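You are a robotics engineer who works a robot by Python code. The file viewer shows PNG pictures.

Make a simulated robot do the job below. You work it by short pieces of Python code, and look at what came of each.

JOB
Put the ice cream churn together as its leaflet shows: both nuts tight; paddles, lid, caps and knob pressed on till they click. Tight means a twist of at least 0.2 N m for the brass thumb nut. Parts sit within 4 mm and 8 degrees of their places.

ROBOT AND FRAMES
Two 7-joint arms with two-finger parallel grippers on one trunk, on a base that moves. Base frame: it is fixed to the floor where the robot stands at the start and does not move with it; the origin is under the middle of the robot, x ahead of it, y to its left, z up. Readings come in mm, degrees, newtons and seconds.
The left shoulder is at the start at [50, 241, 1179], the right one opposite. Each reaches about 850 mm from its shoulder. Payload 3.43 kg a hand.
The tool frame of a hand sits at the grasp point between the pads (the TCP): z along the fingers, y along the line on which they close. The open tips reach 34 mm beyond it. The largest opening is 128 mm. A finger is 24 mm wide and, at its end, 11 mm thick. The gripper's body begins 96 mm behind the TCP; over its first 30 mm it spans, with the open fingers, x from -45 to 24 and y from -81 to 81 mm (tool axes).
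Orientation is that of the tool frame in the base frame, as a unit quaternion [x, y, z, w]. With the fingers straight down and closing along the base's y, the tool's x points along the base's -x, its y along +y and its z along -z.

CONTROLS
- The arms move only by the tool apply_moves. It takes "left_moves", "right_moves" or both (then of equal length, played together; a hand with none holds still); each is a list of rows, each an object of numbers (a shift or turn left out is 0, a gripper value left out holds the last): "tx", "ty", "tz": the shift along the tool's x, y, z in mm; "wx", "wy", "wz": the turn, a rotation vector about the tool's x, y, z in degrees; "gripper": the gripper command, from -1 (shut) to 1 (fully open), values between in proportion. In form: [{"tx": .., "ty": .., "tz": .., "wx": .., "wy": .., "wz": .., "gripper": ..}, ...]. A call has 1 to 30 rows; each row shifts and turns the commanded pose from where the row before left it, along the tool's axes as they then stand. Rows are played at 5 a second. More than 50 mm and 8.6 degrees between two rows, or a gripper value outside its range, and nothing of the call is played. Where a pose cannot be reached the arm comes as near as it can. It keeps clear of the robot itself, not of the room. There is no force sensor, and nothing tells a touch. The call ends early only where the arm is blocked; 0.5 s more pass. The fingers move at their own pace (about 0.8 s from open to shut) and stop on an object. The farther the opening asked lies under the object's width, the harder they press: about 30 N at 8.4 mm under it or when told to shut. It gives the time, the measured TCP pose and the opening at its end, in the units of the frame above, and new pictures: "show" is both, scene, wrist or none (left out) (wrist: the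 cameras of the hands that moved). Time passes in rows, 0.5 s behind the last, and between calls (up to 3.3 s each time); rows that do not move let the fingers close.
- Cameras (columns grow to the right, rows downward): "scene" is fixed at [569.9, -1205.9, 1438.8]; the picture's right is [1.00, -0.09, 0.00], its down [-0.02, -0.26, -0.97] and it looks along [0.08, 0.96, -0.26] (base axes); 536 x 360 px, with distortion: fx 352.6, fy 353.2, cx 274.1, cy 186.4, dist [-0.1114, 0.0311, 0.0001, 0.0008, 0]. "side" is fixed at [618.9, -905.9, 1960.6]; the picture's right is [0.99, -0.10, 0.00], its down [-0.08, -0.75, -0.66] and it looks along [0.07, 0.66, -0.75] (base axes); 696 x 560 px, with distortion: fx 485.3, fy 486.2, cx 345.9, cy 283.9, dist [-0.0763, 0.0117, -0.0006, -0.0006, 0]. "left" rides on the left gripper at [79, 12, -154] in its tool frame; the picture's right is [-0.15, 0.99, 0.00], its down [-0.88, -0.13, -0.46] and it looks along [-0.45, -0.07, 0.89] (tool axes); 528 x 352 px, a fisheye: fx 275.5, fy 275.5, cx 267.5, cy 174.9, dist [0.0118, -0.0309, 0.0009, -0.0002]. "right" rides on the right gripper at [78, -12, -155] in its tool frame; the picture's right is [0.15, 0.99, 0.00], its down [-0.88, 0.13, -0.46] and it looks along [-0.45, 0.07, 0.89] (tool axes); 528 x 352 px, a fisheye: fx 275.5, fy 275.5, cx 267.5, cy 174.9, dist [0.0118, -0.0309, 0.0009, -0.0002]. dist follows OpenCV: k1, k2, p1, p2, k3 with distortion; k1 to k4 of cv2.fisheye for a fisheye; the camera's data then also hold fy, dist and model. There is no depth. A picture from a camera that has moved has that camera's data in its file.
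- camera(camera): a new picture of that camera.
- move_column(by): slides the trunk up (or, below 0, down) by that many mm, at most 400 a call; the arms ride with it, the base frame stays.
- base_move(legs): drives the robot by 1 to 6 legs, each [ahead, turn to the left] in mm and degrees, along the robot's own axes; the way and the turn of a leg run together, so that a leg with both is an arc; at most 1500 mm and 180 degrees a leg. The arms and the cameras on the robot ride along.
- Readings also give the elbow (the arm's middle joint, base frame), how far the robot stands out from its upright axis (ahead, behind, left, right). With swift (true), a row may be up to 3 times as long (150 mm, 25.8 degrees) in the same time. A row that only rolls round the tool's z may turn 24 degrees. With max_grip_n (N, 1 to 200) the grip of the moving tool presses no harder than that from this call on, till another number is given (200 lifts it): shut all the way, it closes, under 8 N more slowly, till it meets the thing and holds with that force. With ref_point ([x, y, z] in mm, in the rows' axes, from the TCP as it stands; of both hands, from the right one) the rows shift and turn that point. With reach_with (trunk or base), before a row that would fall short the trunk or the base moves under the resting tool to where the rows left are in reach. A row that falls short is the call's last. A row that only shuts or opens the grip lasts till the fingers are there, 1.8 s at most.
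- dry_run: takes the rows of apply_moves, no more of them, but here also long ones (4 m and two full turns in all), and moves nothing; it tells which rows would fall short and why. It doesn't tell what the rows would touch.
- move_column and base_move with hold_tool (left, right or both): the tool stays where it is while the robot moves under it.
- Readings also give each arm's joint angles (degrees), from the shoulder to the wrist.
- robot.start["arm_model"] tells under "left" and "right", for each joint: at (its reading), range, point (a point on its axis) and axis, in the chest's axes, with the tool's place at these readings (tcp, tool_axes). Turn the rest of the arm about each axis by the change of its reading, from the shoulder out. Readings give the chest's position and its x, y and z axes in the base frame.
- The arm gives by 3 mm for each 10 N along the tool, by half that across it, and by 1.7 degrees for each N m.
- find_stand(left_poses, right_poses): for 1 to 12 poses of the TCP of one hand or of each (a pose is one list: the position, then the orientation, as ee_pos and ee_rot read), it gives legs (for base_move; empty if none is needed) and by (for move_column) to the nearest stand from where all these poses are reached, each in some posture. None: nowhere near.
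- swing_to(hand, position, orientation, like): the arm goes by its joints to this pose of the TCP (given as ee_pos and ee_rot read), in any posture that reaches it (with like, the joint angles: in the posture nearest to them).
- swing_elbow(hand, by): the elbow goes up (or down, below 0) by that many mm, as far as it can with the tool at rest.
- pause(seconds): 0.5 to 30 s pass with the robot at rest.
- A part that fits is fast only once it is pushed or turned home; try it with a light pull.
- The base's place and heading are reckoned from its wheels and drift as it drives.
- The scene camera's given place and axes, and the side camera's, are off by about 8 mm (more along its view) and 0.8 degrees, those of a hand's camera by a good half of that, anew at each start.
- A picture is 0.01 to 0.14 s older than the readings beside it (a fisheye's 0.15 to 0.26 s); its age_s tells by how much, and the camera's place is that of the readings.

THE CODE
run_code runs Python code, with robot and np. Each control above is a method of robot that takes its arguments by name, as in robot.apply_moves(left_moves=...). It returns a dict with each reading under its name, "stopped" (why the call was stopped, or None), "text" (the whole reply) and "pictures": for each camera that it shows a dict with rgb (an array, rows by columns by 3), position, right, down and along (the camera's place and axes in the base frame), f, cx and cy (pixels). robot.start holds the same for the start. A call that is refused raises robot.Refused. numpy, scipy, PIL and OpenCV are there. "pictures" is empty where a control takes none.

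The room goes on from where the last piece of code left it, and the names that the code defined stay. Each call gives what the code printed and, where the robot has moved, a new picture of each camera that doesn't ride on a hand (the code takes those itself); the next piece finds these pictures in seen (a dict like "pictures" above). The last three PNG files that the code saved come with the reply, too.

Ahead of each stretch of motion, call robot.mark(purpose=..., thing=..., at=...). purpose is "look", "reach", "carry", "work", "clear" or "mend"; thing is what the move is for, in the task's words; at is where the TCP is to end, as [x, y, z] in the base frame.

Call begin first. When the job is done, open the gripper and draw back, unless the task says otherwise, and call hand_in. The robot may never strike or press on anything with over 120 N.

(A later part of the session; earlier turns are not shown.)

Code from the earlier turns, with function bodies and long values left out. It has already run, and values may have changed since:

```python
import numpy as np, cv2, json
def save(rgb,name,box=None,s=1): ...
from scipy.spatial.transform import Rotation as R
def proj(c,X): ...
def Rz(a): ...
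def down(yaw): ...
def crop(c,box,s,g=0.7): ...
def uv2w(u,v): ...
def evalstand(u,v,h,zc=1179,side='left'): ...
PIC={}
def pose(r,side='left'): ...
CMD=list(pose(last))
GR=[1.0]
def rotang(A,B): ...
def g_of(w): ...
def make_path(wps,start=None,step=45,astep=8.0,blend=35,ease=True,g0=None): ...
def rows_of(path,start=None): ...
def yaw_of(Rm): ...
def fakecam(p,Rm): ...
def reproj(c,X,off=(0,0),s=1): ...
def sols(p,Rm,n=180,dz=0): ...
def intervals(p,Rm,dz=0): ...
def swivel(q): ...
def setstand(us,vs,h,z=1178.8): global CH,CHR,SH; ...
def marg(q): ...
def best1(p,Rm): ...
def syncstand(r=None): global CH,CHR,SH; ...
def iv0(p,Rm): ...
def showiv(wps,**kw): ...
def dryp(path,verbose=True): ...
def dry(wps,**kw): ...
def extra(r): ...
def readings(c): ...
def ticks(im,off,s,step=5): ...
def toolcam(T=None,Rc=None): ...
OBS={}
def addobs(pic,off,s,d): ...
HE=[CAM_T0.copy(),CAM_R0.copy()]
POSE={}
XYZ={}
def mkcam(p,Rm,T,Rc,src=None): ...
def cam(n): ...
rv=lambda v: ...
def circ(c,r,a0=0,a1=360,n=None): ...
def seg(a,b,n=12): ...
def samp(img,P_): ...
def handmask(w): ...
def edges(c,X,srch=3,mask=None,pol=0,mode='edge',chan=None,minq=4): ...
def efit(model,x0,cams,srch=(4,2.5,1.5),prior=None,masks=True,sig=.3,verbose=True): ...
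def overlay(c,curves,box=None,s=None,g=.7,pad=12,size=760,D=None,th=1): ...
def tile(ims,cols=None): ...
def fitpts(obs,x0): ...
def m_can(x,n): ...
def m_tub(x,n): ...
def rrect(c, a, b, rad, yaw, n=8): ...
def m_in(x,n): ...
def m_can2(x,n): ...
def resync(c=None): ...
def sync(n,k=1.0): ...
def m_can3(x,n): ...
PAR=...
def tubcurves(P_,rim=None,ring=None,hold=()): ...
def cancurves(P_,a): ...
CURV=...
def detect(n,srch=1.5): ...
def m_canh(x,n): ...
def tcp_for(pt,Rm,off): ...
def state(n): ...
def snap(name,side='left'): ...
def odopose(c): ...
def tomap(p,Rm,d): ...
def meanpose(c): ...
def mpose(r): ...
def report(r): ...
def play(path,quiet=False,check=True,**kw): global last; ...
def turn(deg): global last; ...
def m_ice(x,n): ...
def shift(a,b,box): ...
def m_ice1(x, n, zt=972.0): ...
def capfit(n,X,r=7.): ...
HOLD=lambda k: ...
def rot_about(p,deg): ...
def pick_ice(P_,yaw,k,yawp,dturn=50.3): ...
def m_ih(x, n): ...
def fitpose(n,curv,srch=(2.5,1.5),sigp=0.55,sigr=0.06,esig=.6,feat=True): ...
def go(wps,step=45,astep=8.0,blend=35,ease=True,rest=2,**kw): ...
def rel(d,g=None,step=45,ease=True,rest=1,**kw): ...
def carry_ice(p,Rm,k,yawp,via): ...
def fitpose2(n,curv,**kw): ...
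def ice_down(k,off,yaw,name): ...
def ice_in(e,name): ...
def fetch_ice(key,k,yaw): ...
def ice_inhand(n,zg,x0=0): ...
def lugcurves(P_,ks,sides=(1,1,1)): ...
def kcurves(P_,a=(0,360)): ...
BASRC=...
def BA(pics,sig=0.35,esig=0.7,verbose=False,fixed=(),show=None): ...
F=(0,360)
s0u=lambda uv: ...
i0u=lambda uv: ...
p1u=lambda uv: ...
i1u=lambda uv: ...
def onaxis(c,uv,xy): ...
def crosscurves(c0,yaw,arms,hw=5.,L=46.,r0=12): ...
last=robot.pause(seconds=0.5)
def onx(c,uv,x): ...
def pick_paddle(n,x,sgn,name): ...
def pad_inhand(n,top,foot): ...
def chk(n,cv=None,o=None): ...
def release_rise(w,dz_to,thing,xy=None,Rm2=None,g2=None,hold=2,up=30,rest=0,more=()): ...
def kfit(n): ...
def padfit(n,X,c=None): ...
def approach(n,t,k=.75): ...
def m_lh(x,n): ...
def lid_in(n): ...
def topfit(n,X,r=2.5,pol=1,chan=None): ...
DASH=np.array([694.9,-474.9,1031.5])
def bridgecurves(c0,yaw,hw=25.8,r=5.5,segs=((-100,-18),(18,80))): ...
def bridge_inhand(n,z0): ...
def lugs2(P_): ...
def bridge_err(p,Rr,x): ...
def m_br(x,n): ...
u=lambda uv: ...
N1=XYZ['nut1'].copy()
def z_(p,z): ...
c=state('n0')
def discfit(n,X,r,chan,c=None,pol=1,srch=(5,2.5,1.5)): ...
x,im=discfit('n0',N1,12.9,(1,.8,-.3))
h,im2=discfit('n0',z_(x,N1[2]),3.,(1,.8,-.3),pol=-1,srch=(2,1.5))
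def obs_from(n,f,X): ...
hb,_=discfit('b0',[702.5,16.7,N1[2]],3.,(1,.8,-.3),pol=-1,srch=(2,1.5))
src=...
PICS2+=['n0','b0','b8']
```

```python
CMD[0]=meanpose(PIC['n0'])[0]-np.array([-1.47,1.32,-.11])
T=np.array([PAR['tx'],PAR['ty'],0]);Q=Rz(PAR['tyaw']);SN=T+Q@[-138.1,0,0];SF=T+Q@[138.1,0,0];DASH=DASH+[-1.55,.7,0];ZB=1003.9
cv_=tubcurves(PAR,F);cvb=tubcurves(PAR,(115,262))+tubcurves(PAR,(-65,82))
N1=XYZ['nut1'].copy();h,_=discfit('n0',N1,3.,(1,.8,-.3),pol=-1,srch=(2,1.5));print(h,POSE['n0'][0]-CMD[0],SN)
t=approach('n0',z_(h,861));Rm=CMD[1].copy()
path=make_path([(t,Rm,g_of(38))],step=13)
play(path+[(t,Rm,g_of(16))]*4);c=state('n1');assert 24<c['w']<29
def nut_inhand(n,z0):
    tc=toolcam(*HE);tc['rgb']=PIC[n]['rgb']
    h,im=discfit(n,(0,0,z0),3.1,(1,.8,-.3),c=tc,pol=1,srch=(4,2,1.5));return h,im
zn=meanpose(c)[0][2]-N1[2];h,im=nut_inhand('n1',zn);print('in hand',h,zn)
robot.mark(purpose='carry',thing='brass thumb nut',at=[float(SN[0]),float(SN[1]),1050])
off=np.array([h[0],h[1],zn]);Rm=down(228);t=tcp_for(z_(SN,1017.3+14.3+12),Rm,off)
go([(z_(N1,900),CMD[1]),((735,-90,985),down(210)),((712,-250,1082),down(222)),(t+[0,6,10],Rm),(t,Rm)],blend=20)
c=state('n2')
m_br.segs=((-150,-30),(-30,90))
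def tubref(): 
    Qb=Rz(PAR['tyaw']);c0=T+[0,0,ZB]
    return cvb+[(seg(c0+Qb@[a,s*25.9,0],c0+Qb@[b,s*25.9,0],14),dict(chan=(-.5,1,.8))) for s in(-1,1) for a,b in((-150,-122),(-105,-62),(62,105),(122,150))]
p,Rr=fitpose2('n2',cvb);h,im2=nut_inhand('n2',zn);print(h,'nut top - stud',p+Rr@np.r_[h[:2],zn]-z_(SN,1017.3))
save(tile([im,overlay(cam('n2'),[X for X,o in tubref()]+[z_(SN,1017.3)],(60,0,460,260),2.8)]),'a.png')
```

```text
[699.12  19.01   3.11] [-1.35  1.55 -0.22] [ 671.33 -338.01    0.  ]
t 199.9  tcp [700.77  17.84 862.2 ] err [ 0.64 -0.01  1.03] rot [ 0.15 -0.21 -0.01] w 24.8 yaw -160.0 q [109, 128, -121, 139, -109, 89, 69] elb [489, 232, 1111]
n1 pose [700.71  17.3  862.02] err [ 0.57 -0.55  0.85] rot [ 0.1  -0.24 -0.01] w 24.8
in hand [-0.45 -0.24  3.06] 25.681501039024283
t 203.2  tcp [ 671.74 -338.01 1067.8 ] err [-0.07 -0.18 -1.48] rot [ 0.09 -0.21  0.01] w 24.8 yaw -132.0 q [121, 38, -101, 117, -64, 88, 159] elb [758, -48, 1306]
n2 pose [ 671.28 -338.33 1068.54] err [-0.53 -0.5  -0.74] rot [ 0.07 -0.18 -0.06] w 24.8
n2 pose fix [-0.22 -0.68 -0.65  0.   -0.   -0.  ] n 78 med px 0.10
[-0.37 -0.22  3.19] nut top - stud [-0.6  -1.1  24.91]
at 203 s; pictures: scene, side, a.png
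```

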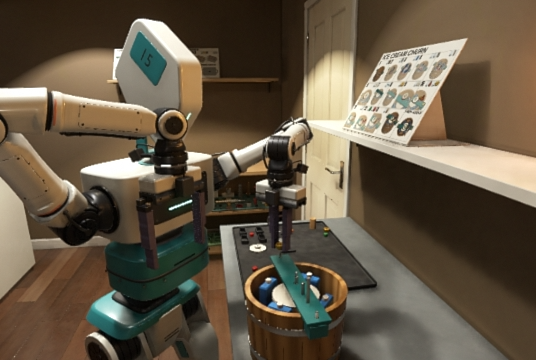

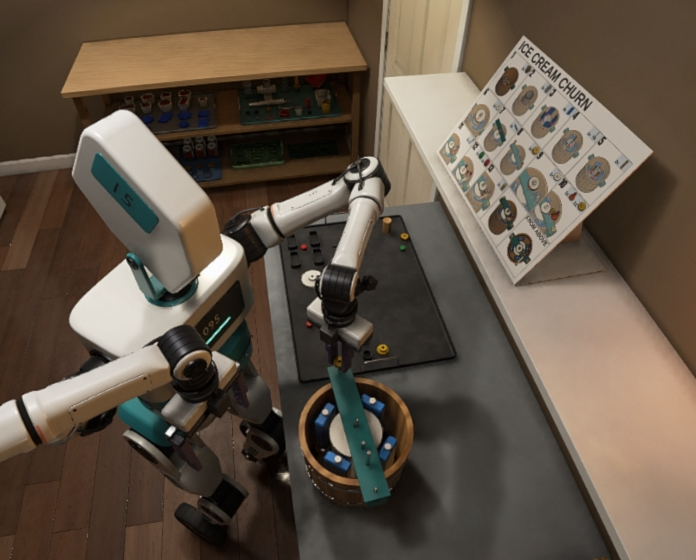

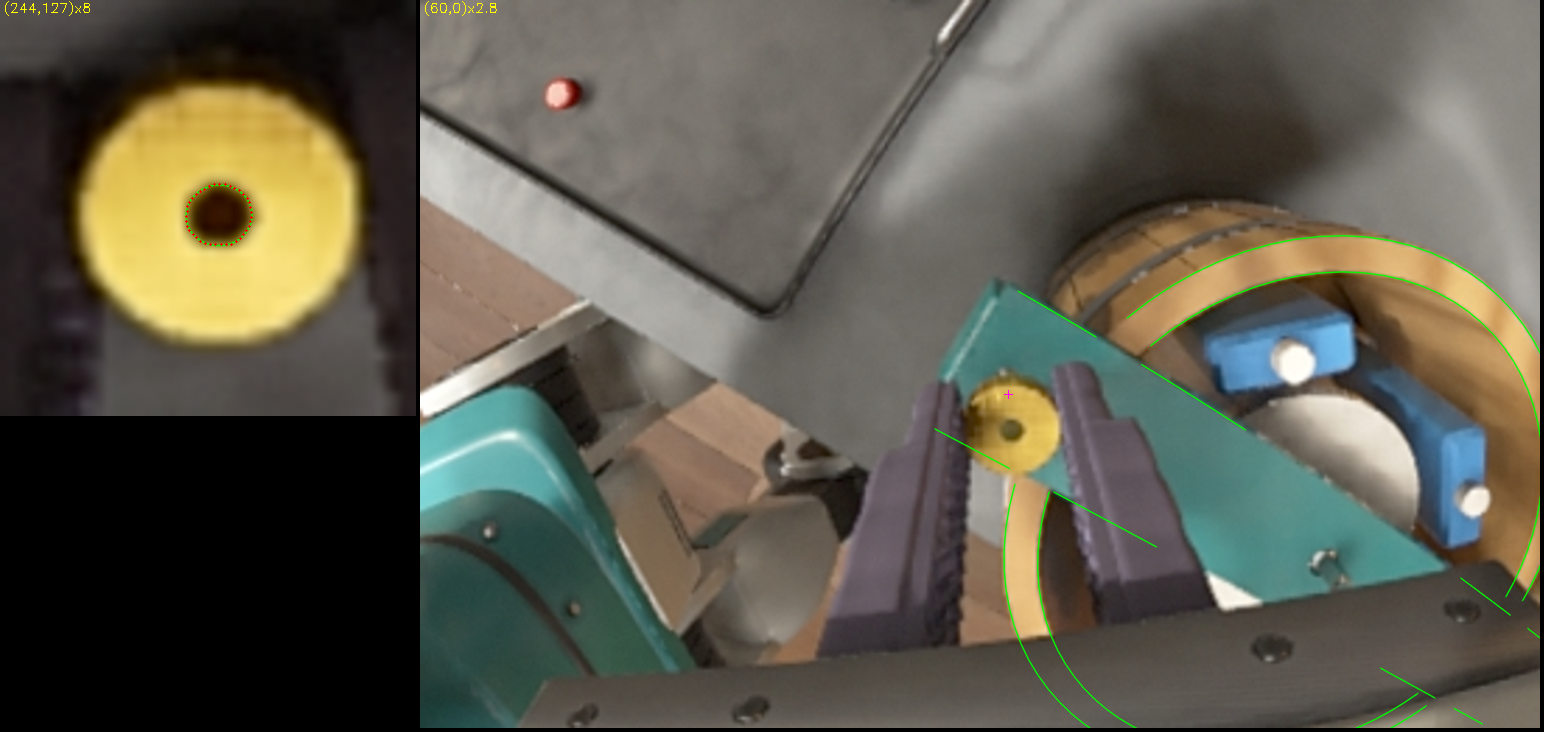

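```python
off=np.array([-.4,-.23,zn]);ZS=1017.3
def nutpos(n,S_):
    c=state(n);p,Rr=fitpose2(n,tubref());f=p+Rr@off-z_(S_,ZS);print('   nut top - stud top',f,'| true-cmd',p-CMD[0],'| yaw',round(yaw_of(Rr),1));return f
rel((.5,.9,-8),step=4,ease=False,rest=2);e=nutpos('n3',SN)
p0=CMD[0].copy();d=np.r_[-e[:2]*.8,0]
go([(p0+d+[0,0,-1.5],Rm),(p0+d+[0,0,-(e[2]-14.3)-3],Rm)],step=1.6,ease=False,blend=0);e=nutpos('n4',SN)
```

```text
t 204.3  tcp [ 670.25 -337.21 1060.  ] err [-2.07 -0.28 -1.28] rot [ 0.15 -0.06 -0.14] w 24.8 yaw -132.1 q [120, 39, -101, 118, -65, 87, 159] elb [762, -49, 1306]
n3 pose [ 670.47 -336.91 1060.1 ] err [-1.84  0.02 -1.18] rot [ 0.11 -0.12 -0.1 ] w 24.8
n3 pose fix [ 0.41 -1.22 -0.59 -0.   -0.01  0.02] n 109 med px 0.15
   nut top - stud top [-0.82 -0.22 16.53] | true-cmd [-1.43 -1.2  -1.76] | yaw -132.1
t 205.6  tcp [ 672.55 -335.72 1056.5 ] err [-0.42  1.04  0.45] rot [ 0.05 -0.1  -0.14] w 24.8 yaw -132.1 q [120, 39, -102, 118, -66, 86, 159] elb [758, -49, 1303]
n4 pose [ 672.49 -336.38 1055.7 ] err [-0.48  0.38 -0.35] rot [ 0.02 -0.14 -0.12] w 24.8
n4 pose fix [-0.16 -1.23  0.05  0.01  0.01  0.02] n 108 med px 0.15
   nut top - stud top [ 0.63  0.26 12.77] | true-cmd [-0.63 -0.85 -0.29] | yaw -132.1
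at 206 s; pictures: scene, side
```

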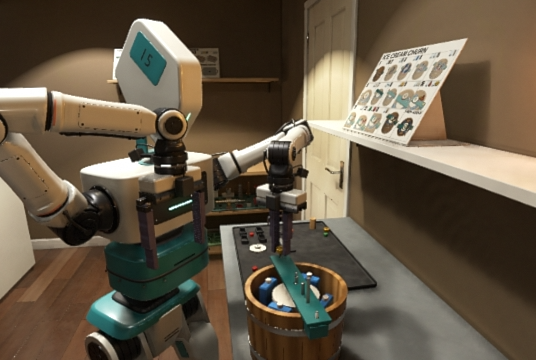

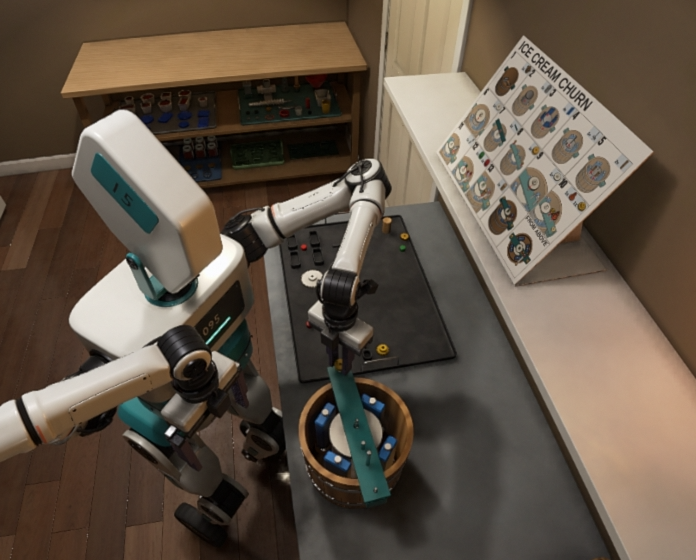

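```python
rel((-.4,-.15,-2.5),step=1.3,ease=False,rest=2);e=nutpos('n5',SN)
h,im2=nut_inhand('n5',zn);print(h)
save(tile([im2,crop(PIC['n5'],(215,100,325,200),5,.8)]),'a.png')
```

```text
t 206.7  tcp [ 671.45 -336.31 1052.3 ] err [-1.12  0.59 -1.25] rot [ 0.09 -0.21 -0.14] w 24.8 yaw -132.1 q [120, 39, -102, 119, -66, 86, 159] elb [758, -50, 1303]
n5 pose [ 671.62 -337.23 1053.23] err [-0.95 -0.32 -0.32] rot [ 0.12 -0.19 -0.11] w 24.8
n5 pose fix [-0.   -1.21 -0.55  0.01  0.01  0.02] n 109 med px 0.14
   nut top - stud top [-0.07 -0.52  9.69] | true-cmd [-0.96 -1.54 -0.88] | yaw -132.1
[-0.41 -0.19  3.19]
at 207 s; pictures: scene, side, a.png
```

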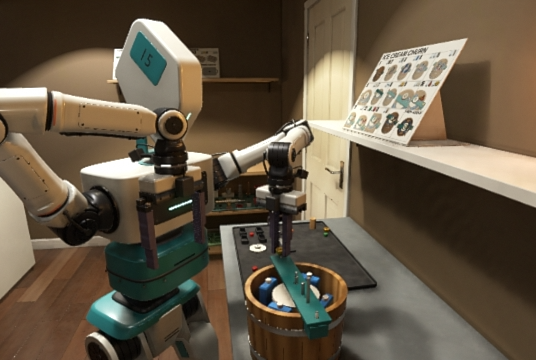

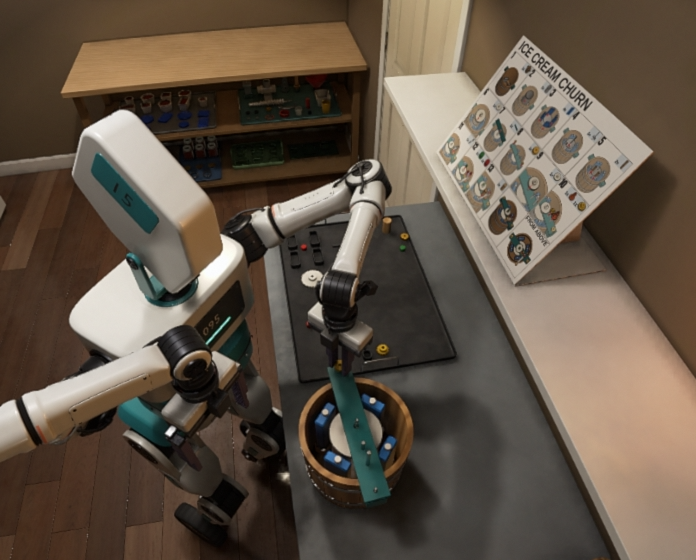

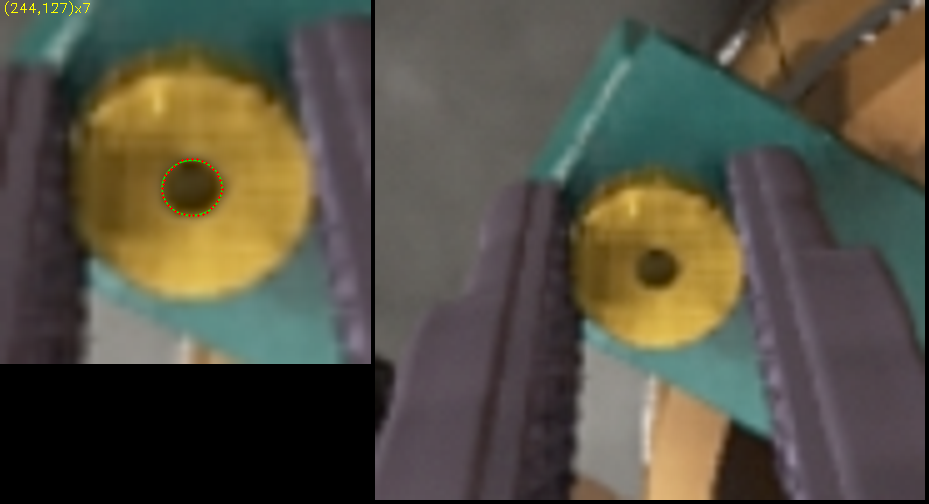

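```python
rel((0,.2,-4.5),step=1.5,ease=False,rest=2);e=nutpos('n6',SN)
h,im2=nut_inhand('n6',zn);print(h)
```

```text
t 208.0  tcp [ 671.05 -337.41 1048.4 ] err [-1.53 -0.7  -0.65] rot [ 0.09 -0.21 -0.14] w 24.8 yaw -132.1 q [119, 39, -102, 119, -67, 86, 159] elb [762, -48, 1301]
n6 pose [ 670.66 -337.05 1048.64] err [-1.92 -0.35 -0.41] rot [ 0.09 -0.23 -0.12] w 24.8
n6 pose fix [ 0.33 -0.81 -0.09  0.03  0.02  0.03] n 109 med px 0.13
   nut top - stud top [-0.69  0.05  5.56] | true-cmd [-1.59 -1.16 -0.5 ] | yaw -132.1
[-1.42 -0.1   2.41]
at 208 s; pictures: scene, side
```

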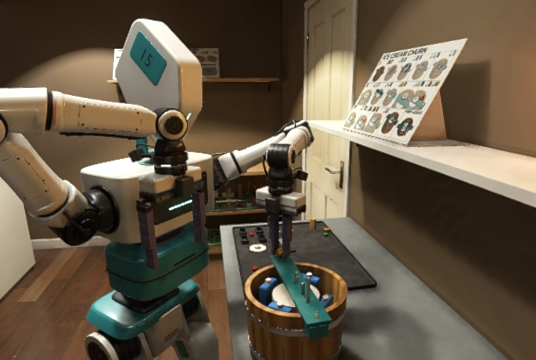

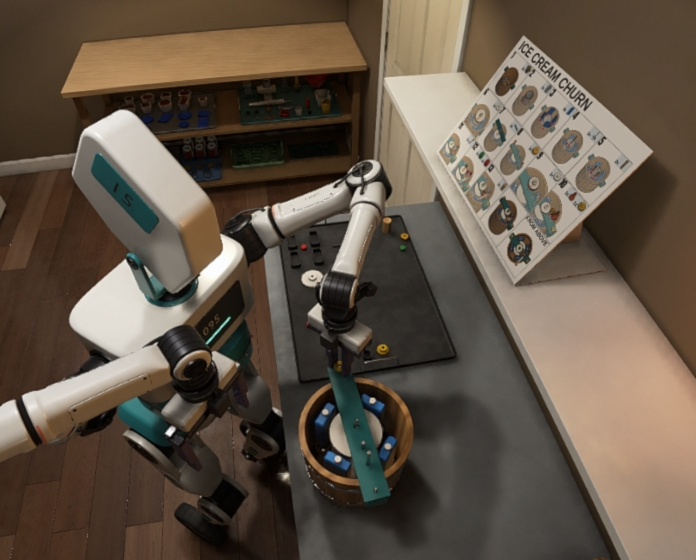

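```python
def nut_inhand(n,z0):
    tc=toolcam(*HE);tc['rgb']=PIC[n]['rgb']
    h,im=discfit(n,(0,0,z0),12.9,(1,.5,-1),c=tc,pol=-1,srch=(3,2,1.5));return h,im
rel((.3,0,-3),step=1.5,ease=False,rest=2);e=nutpos('n7',SN)
ims=[]
for n in('n2','n6','n7'): h,im2=nut_inhand(n,zn);print(n,h);ims.append(im2)
save(tile(ims),'a.png')
```

```text
t 209.1  tcp [ 672.14 -337.62 1048.  ] err [-0.73 -0.91  1.95] rot [ 0.09 -0.21 -0.14] w 24.8 yaw -132.1 q [119, 39, -102, 119, -67, 85, 159] elb [763, -48, 1299]
n7 pose [ 671.48 -337.86 1048.05] err [-1.39 -1.15  2.01] rot [ 0.04 -0.22 -0.1 ] w 24.8
n7 pose fix [-0.12 -0.16 -0.81  0.01  0.01  0.01] n 105 med px 0.10
   nut top - stud top [-0.32 -0.12  4.26] | true-cmd [-1.51 -1.3   1.2 ] | yaw -132.1
n2 [-0.29 -0.35 12.91]
n6 [-0.26 -0.49 13.06]
n7 [-0.19 -0.32 13.04]
at 209 s; pictures: scene, side, a.png
```

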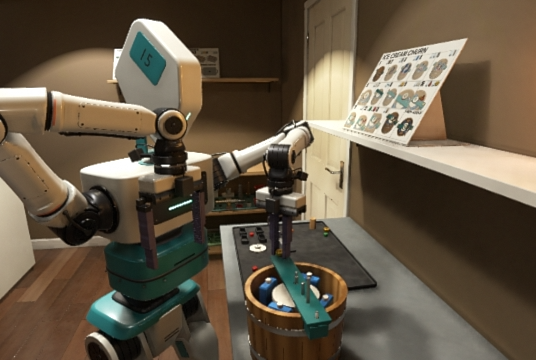

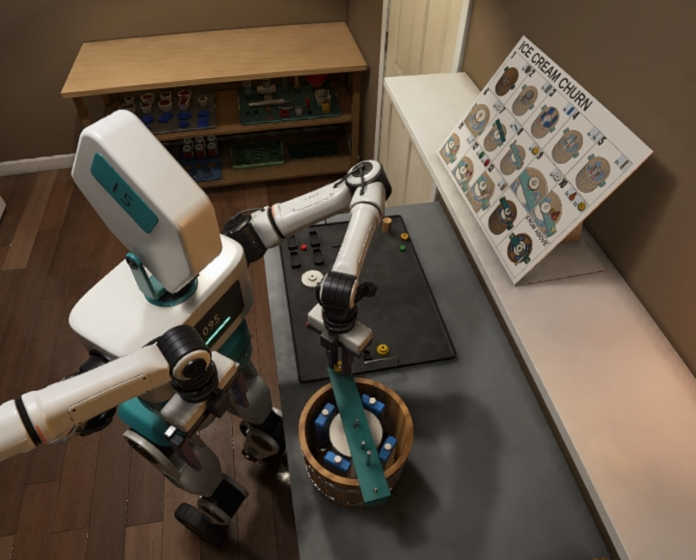

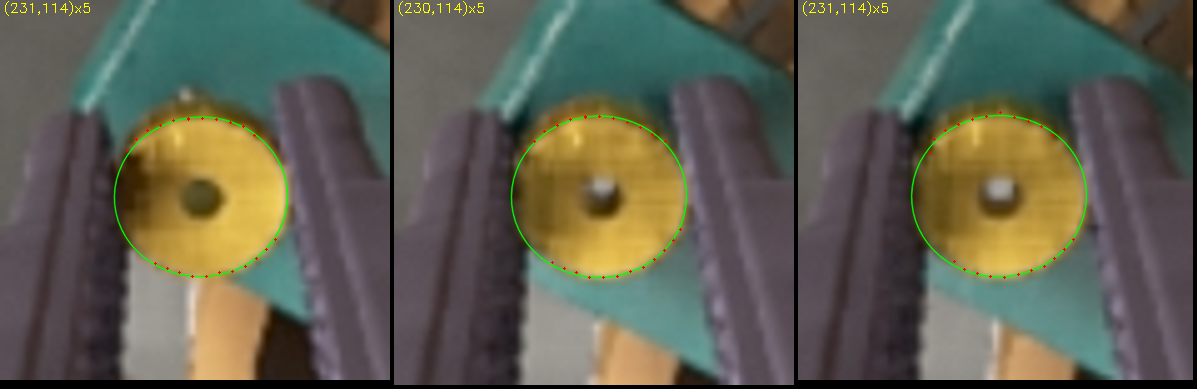

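```python
import inspect
f=nutpos('nt0',SN)
save(crop(PIC['nt0'],(0,0,528,352),2,.8),'a.png')
sd=robot.camera(camera='side')['pictures']['side'];
save(crop(sd,(250,180,480,400),4,.8),'b.png')
```

```text
nt0 pose [ 671.48 -337.86 1048.05] err [-1.39 -1.15  2.01] rot [ 0.04 -0.22 -0.1 ] w 24.8
nt0 pose fix [-0.11 -0.15 -0.79  0.02  0.02  0.01] n 108 med px 0.11
   nut top - stud top [-0.31 -0.12  4.28] | true-cmd [-1.5  -1.3   1.22] | yaw -132.1
at 209 s; pictures: a.png, b.png
```

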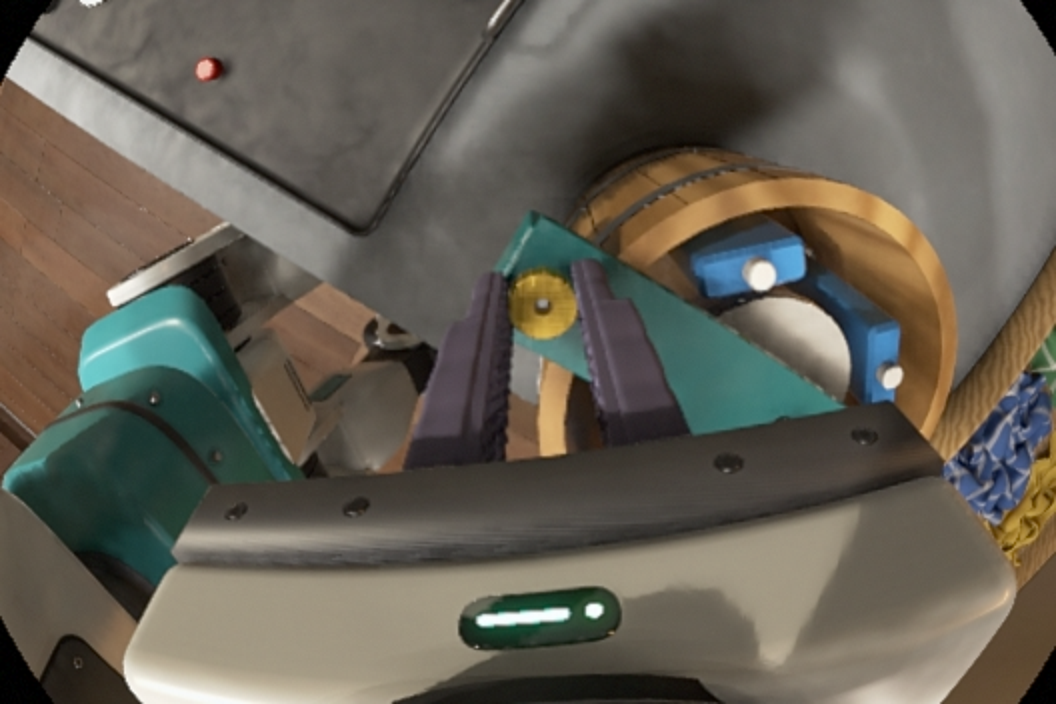

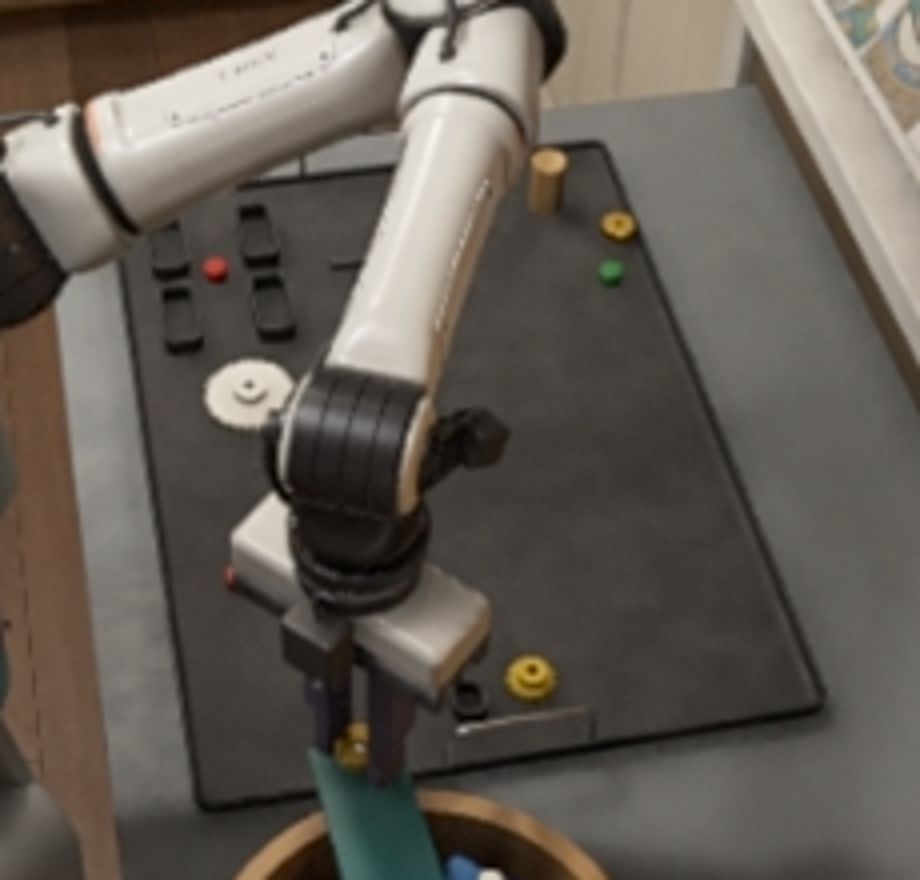

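```python
def roll(deg,rate=20,rest=1,g=None,quiet=False,**kw):
    """pure roll about the tool's z; positive = clockwise seen from above"""
    global last
    n=max(1,int(np.ceil(abs(deg)/rate)));
    if n>=3:
        w=np.ones(n+1);w[0]=.5;w[-1]=.5
    else: w=np.ones(n)
    w=w/w.sum()*deg
    g=GR[0] if g is None else g
    rows=[dict(wz=float(a),gripper=float(g)) for a in w]+[dict(gripper=float(g))]*rest
    r=robot.apply_moves(left_moves=rows,**kw);last=r;GR[0]=g
    CMD[1]=CMD[1]@Rz(deg)
    ex=extra(r)
    if not quiet or r['stopped'] or ex: report(r)
    if ex: print('EXTRA',ex)
    if r['stopped']:
        raise RuntimeError('stopped %s'%r['stopped'])
    return r
print(Rz(90))
robot.mark(purpose='work',thing='brass thumb nut',at=[671.4,-338,1044])
roll(120,rate=20,rest=2)
f=nutpos('nt1',SN)
save(tile([crop(PIC[n],(210,100,330,200),5,.8) for n in('nt0','nt1')]),'a.png')
```

```text
[[ 0. -1.  0.]
 [ 1.  0.  0.]
 [ 0.  0.  1.]]
t 211.0  tcp [ 672.25 -337.22 1046.2 ] err [-0.63 -0.51  0.15] rot [-0.32 -0.05 -0.16] w 24.8 yaw 107.8 q [109, 40, -90, 119, -72, 93, 42] elb [777, -52, 1257]
nt1 pose [ 672.02 -337.43 1046.87] err [-0.86 -0.72  0.82] rot [-0.34 -0.03 -0.19] w 24.8
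nt1 pose fix [-0.57 -0.55  0.2   0.02 -0.05  0.23] n 104 med px 0.11
   nut top - stud top [0.25 0.34 4.08] | true-cmd [-1.42 -1.27  1.02] | yaw 108.0
at 211 s; pictures: scene, side, a.png
```

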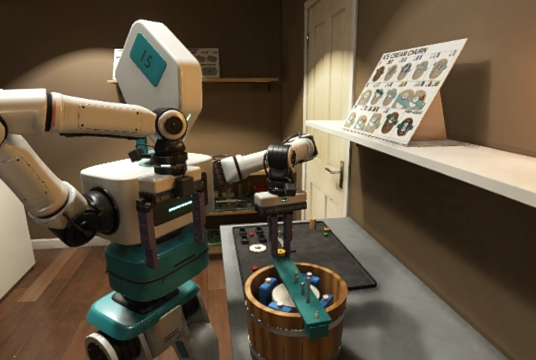

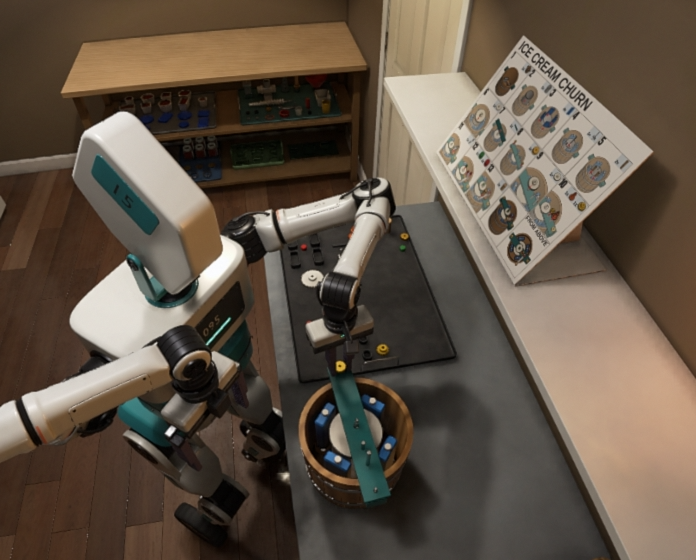

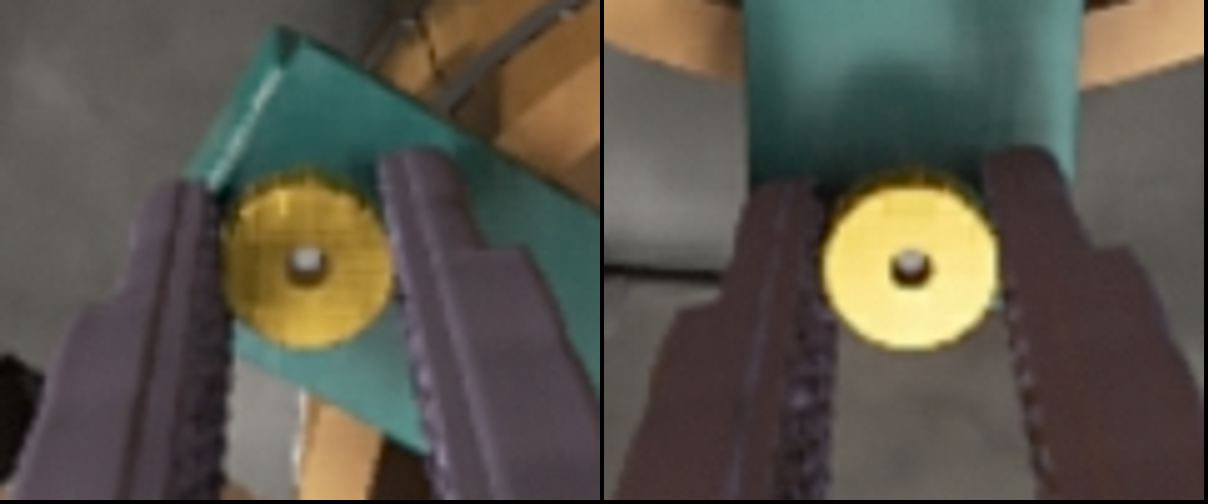

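```python
roll(190,rate=21,rest=2)
f=nutpos('nt2',SN)
print(last["left joints allow a turn about the tool's z of"])
save(tile([crop(PIC[n],(210,100,330,200),5,.8) for n in('nt1','nt2')]),'a.png')
```

```text
t 213.7  tcp [ 670.85 -337.21 1046.8 ] err [-2.03 -0.5   0.75] rot [-0.16 -0.01 -0.27] w 24.8 yaw -82.3 q [98, 39, -78, 119, -76, 101, -146] elb [785, -63, 1216]
nt2 pose [ 671.   -337.1  1046.83] err [-1.87 -0.39  0.79] rot [-0.1   0.1  -0.29] w 24.8
nt2 pose fix [ 1.72 -0.88 -1.55 -0.   -0.    0.03] n 28 med px 0.13
   nut top - stud top [ 1.17 -0.44  2.3 ] | true-cmd [-0.15 -1.27 -0.77] | yaw -82.3
[20.0, -350.0]
at 214 s; pictures: scene, side, a.png
```

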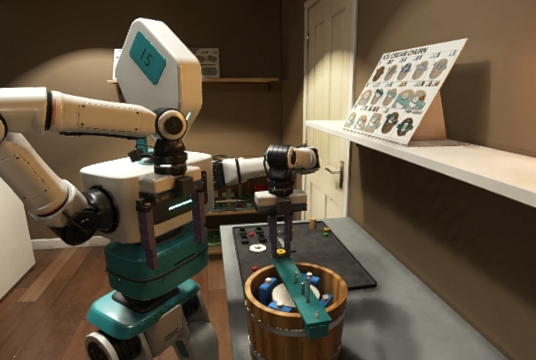

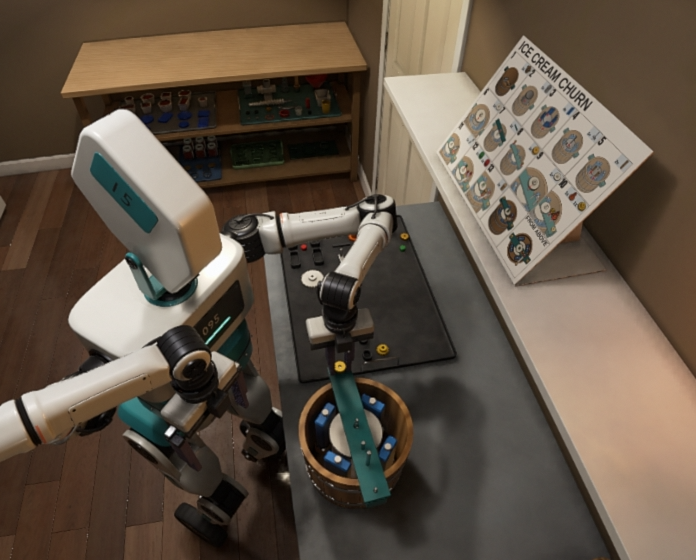

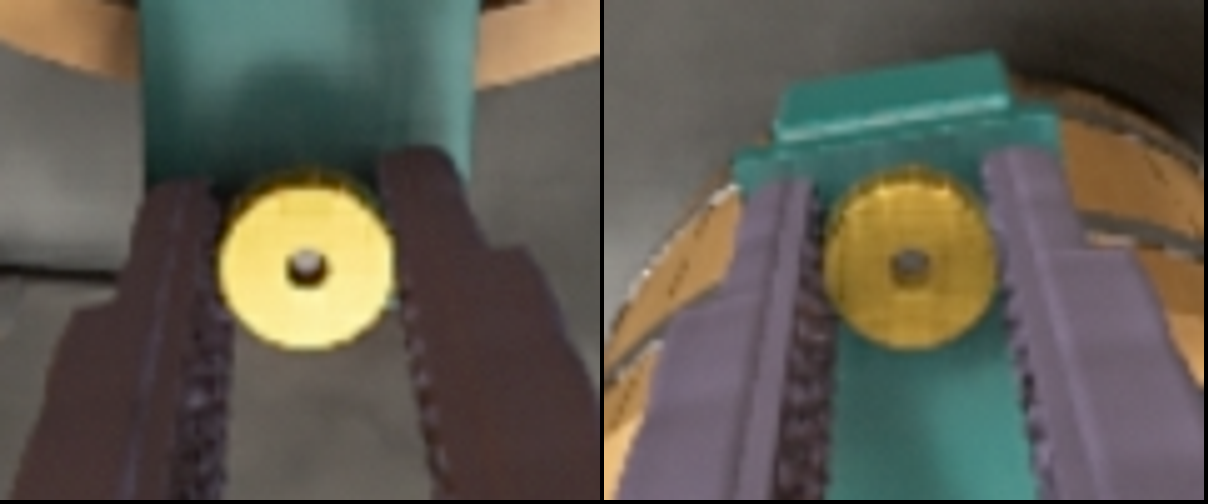

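```python
save(tile([crop(PIC[n],(255,138,287,168),12,.9) for n in('nt0','nt1','nt2')]),'a.png')
tc=toolcam(*HE)
print([ (d,proj(tc,off+[0,0,d])) for d in (0,1,2,3,4,5)])
sc=seen['scene'];sd=seen['side']
save(tile([crop(sc,(262,235,302,270),14,.8),crop(sd,(320,350,360,385),14,.8)]),'b.png')
```

```text
[(0, array([270.89, 153.37])), (1, array([270.86, 152.86])), (2, array([270.84, 152.34])), (3, array([270.81, 151.84])), (4, array([270.79, 151.33])), (5, array([270.76, 150.84]))]
at 214 s; pictures: a.png, b.png
```

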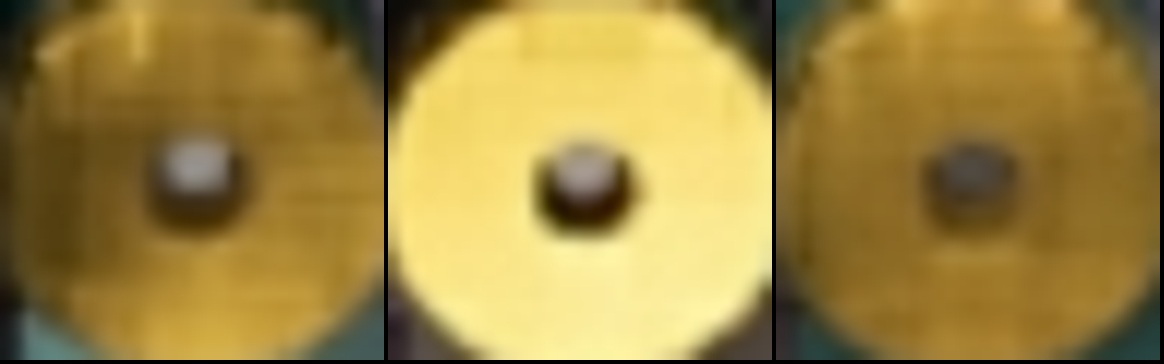

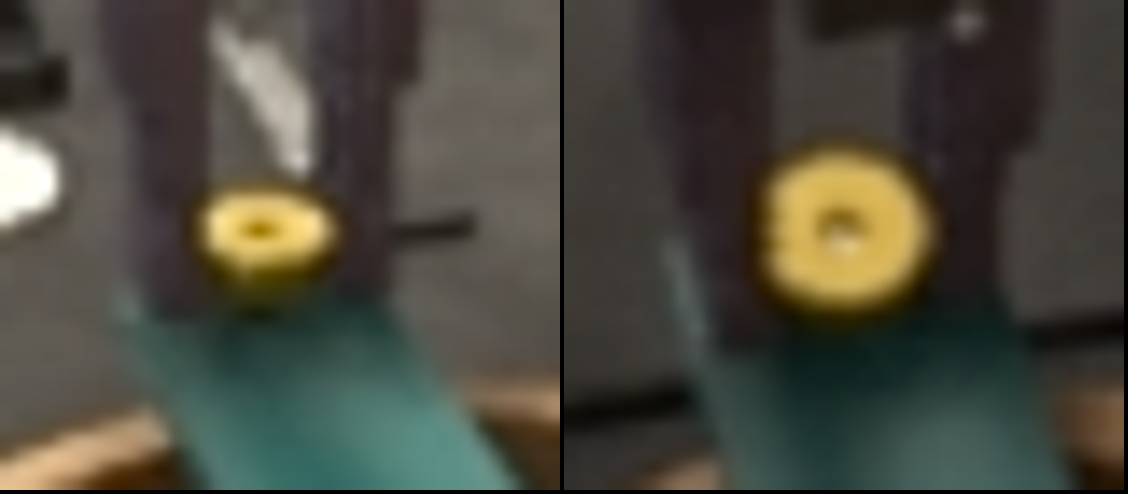

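```python
def rows_play(rows,quiet=False,**kw):
    global last
    for i in range(0,len(rows),30):
        part=rows[i:i+30]
        r=robot.apply_moves(left_moves=part,**kw);last=r
        for w in part:
            CMD[0]=CMD[0]+CMD[1]@np.array([w.get('tx',0),w.get('ty',0),w.get('tz',0)])
            CMD[1]=CMD[1]@R.from_rotvec(np.radians([w.get('wx',0),w.get('wy',0),w.get('wz',0)])).as_matrix()
            GR[0]=w.get('gripper',GR[0])
        ex=extra(r)
        if not quiet or r['stopped'] or ex: report(r)
        if ex: print('EXTRA',ex)
        if r['stopped'] or any('out of reach' in k for k in ex): raise RuntimeError('stopped %s'%r['stopped'])
    return r
def rollrows(deg,g,rate=23.5):
    n=max(1,int(np.ceil(abs(deg)/rate)))
    if n>=3: w=np.ones(n+1);w[0]=.5;w[-1]=.5
    else: w=np.ones(n)
    return [dict(wz=float(a),gripper=float(g)) for a in w/w.sum()*deg]
def regrip(back,wopen=37):
    rows=[dict(gripper=float(g_of(wopen)))]+rollrows(-back,g_of(wopen))+[dict(gripper=float(g_of(wopen)))]
    return rows_play(rows)
robot.mark(purpose='work',thing='brass thumb nut',at=[671.4,-338,1044])
regrip(335)
print(last["left joints allow a turn about the tool's z of"])
c=state('nt3');p,Rr=fitpose2('nt3',tubref());print('true-cmd',p-CMD[0],'tcp - stud',p-z_(SN,ZS))
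h,im=nut_inhand('nt3',25.7);print(h)
save(tile([im,crop(PIC['nt3'],(255,138,287,168),12,.9)]),'a.png')
```

```text
t 218.3  tcp [ 673.44 -337.92 1046.7 ] err [ 0.57 -1.22  0.65] rot [0.25 0.04 0.12] w 37.0 yaw -106.9 q [143, 29, -130, 118, -51, 66, 172] elb [702, -57, 1394]
[360.0, -10.0]
nt3 pose [ 672.72 -338.33 1046.67] err [-0.16 -1.62  0.62] rot [0.23 0.03 0.09] w 37.0
nt3 pose fix [-0.4   0.02 -1.38  0.    0.    0.05] n 56 med px 0.18
true-cmd [-0.55 -1.6  -0.76] tcp - stud [ 0.99 -0.3  27.99]
[-0.42 -1.09 13.13]
at 218 s; pictures: scene, side, a.png
```

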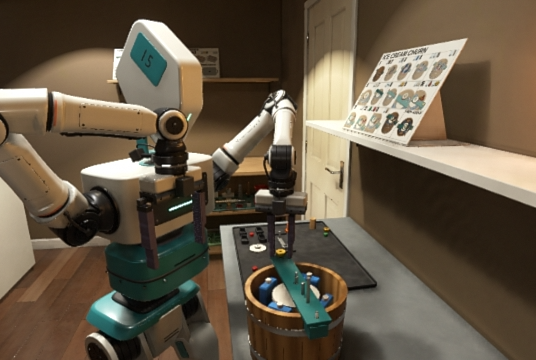

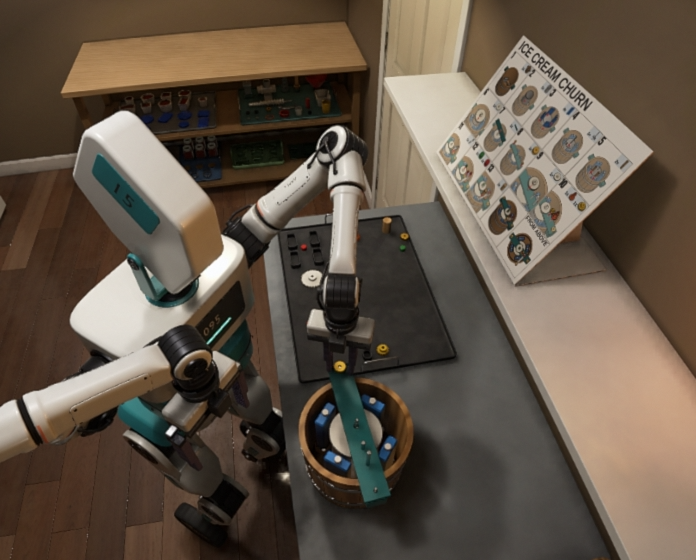

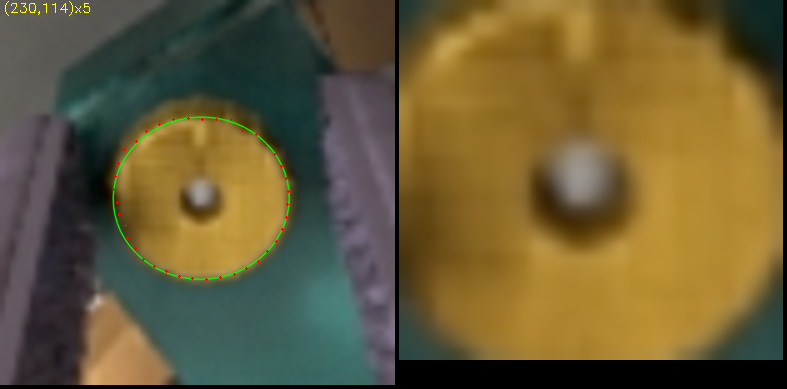

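```python
gN=float(g_of(16))
def tl(d): # world shift -> row
    t=CMD[1].T@np.array(d,float);return dict(tx=float(t[0]),ty=float(t[1]),tz=float(t[2]))
rows=[dict(gripper=gN),dict(**tl([-.4,.1,-1.0]),wz=7.,gripper=gN)]+[dict(wz=a,gripper=gN) for a in [16]+[22]*8+[11]]+[dict(gripper=gN)]
rows_play(rows)
c=state('nt4');p,Rr=fitpose2('nt4',tubref());print('true-cmd',p-CMD[0],'tcp - stud',p-z_(SN,ZS))
h,im=nut_inhand('nt4',24.7);print(h)
save(tile([im,crop(PIC['nt4'],(255,138,287,168),12,.9)]),'a.png')
```

```text
t 221.5  tcp [ 672.05 -337.12 1046.4 ] err [-0.43 -0.51  1.35] rot [-0.21 -0.08 -0.33] w 23.5 yaw 42.7 q [116, 40, -99, 119, -68, 87, -25] elb [766, -49, 1289]
nt4 pose [ 671.64 -337.22 1045.8 ] err [-0.83 -0.62  0.75] rot [-0.18 -0.06 -0.32] w 23.5
nt4 pose fix [-0.81 -3.28  3.95  0.02 -0.01 -0.05] n 72 med px 0.68
true-cmd [-1.64 -3.89  4.7 ] tcp - stud [-0.5  -2.5  32.45]
[ 0.28 -0.42 12.73]
at 221 s; pictures: scene, side, a.png
```

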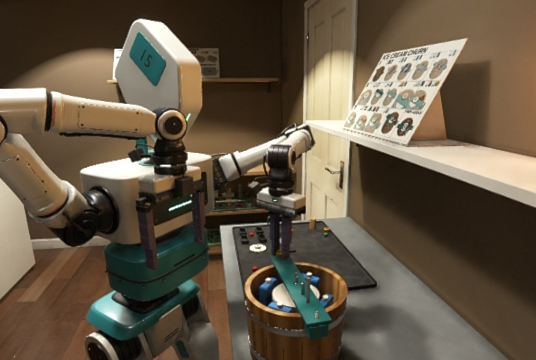

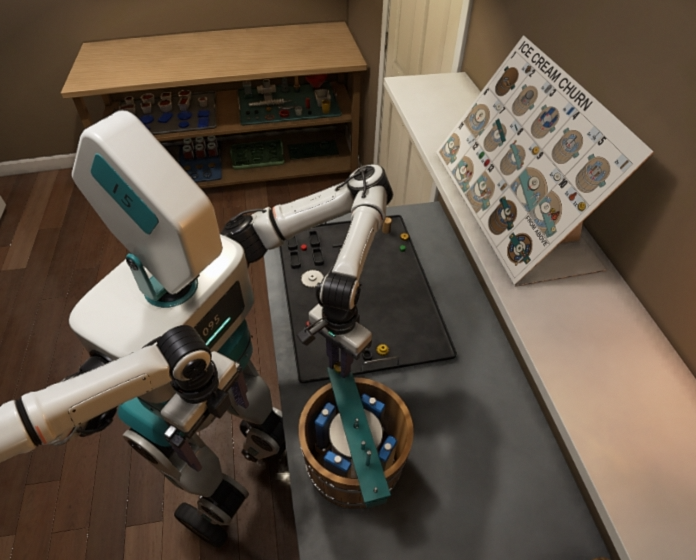

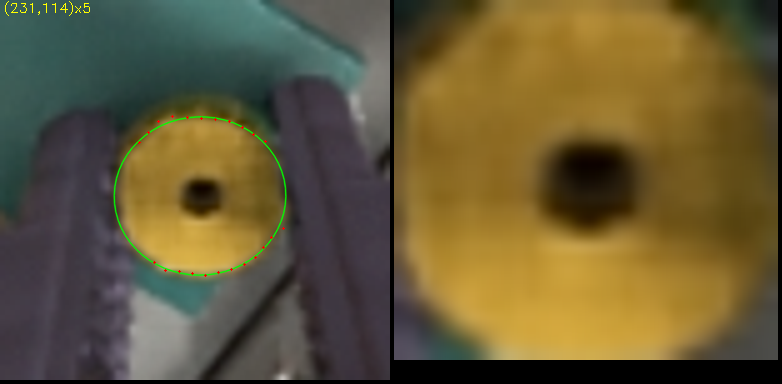

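```python
print(last["left joints allow a turn about the tool's z of"])
rows_play(rollrows(132,gN)+[dict(gripper=gN)])
c=state('nt5');p,Rr=fitpose2('nt5',tubref());print('true-cmd',p-CMD[0],'tcp - stud',p-z_(SN,ZS))
h,im=nut_inhand('nt5',24.7);print(h)
save(tile([im,crop(PIC['nt5'],(255,138,287,168),12,.9)]),'a.png')
```

```text
[150.0, -220.0]
t 223.2  tcp [ 672.15 -337.22 1046.  ] err [-0.33 -0.61  0.95] rot [-0.24  0.08 -0.16] w 23.5 yaw -89.2 q [106, 40, -87, 119, -73, 96, -154] elb [780, -57, 1246]
nt5 pose [ 672.22 -337.84 1045.6 ] err [-0.26 -1.23  0.55] rot [-0.14  0.03 -0.2 ] w 23.5
nt5 pose fix [ 2.68 -3.79  0.19 -0.   -0.    0.  ] n 14 med px 0.45
true-cmd [ 2.42 -5.02  0.74] tcp - stud [ 3.56 -3.62 28.48]
[ 0.66 -0.29 13.2 ]
at 223 s; pictures: scene, side, a.png
```

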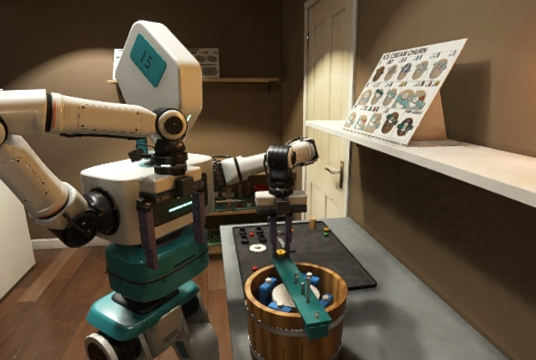

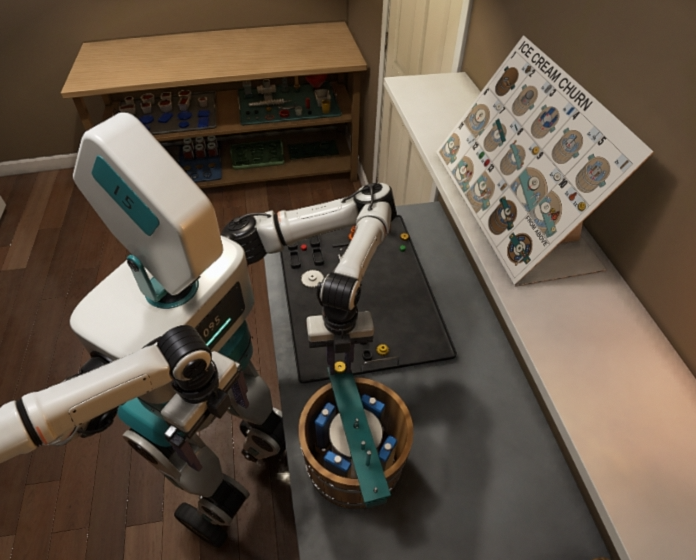

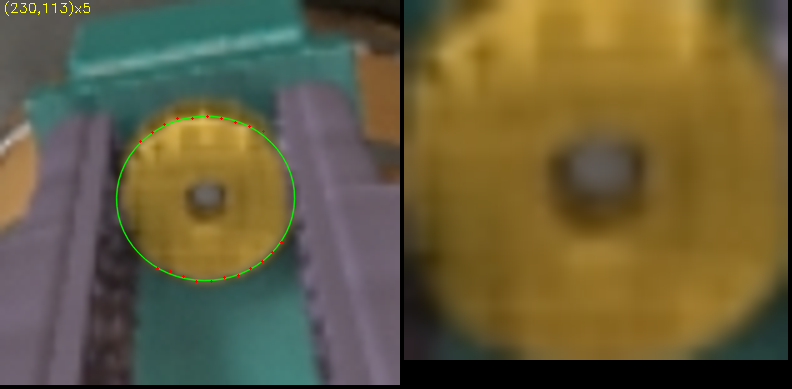

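```python
gO=float(g_of(37))
rows=[dict(gripper=gO)]+rollrows(-340,gO)+[dict(gripper=gO),dict(gripper=gN),dict(**tl([0,0,-1.0]),wz=7.,gripper=gN)]+[dict(wz=a,gripper=gN) for a in [16]+[22]*6+[11]]+[dict(gripper=gN)]
print(len(rows))
rows_play(rows)
print(last["left joints allow a turn about the tool's z of"])
c=state('nt6');p,Rr=fitpose2('nt6',tubref());print('true-cmd',p-CMD[0],'tcp - stud',p-z_(SN,ZS))
h,im=nut_inhand('nt6',24.7);print(h)
save(tile([im,crop(PIC['nt6'],(255,138,287,168),12,.9)]),'a.png')
```

```text
29
t 230.4  tcp [ 671.94 -337.92 1044.8 ] err [-0.53 -1.31  0.75] rot [ 0.08 -0.08 -0.4 ] w 25.1 yaw 84.6 q [121, 38, -105, 119, -66, 84, 15] elb [761, -51, 1305]
[190.0, -180.0]
nt6 pose [ 671.2  -337.77 1044.4 ] err [-1.27 -1.16  0.35] rot [ 0.04 -0.12 -0.43] w 25.1
nt6 pose fix [ 0.18 -0.92  0.88 -0.01 -0.04  0.55] n 107 med px 0.11
true-cmd [-1.09 -2.08  1.23] tcp - stud [ 0.05 -0.69 27.97]
[-0.56 -0.21 13.02]
at 230 s; pictures: scene, side, a.png
```

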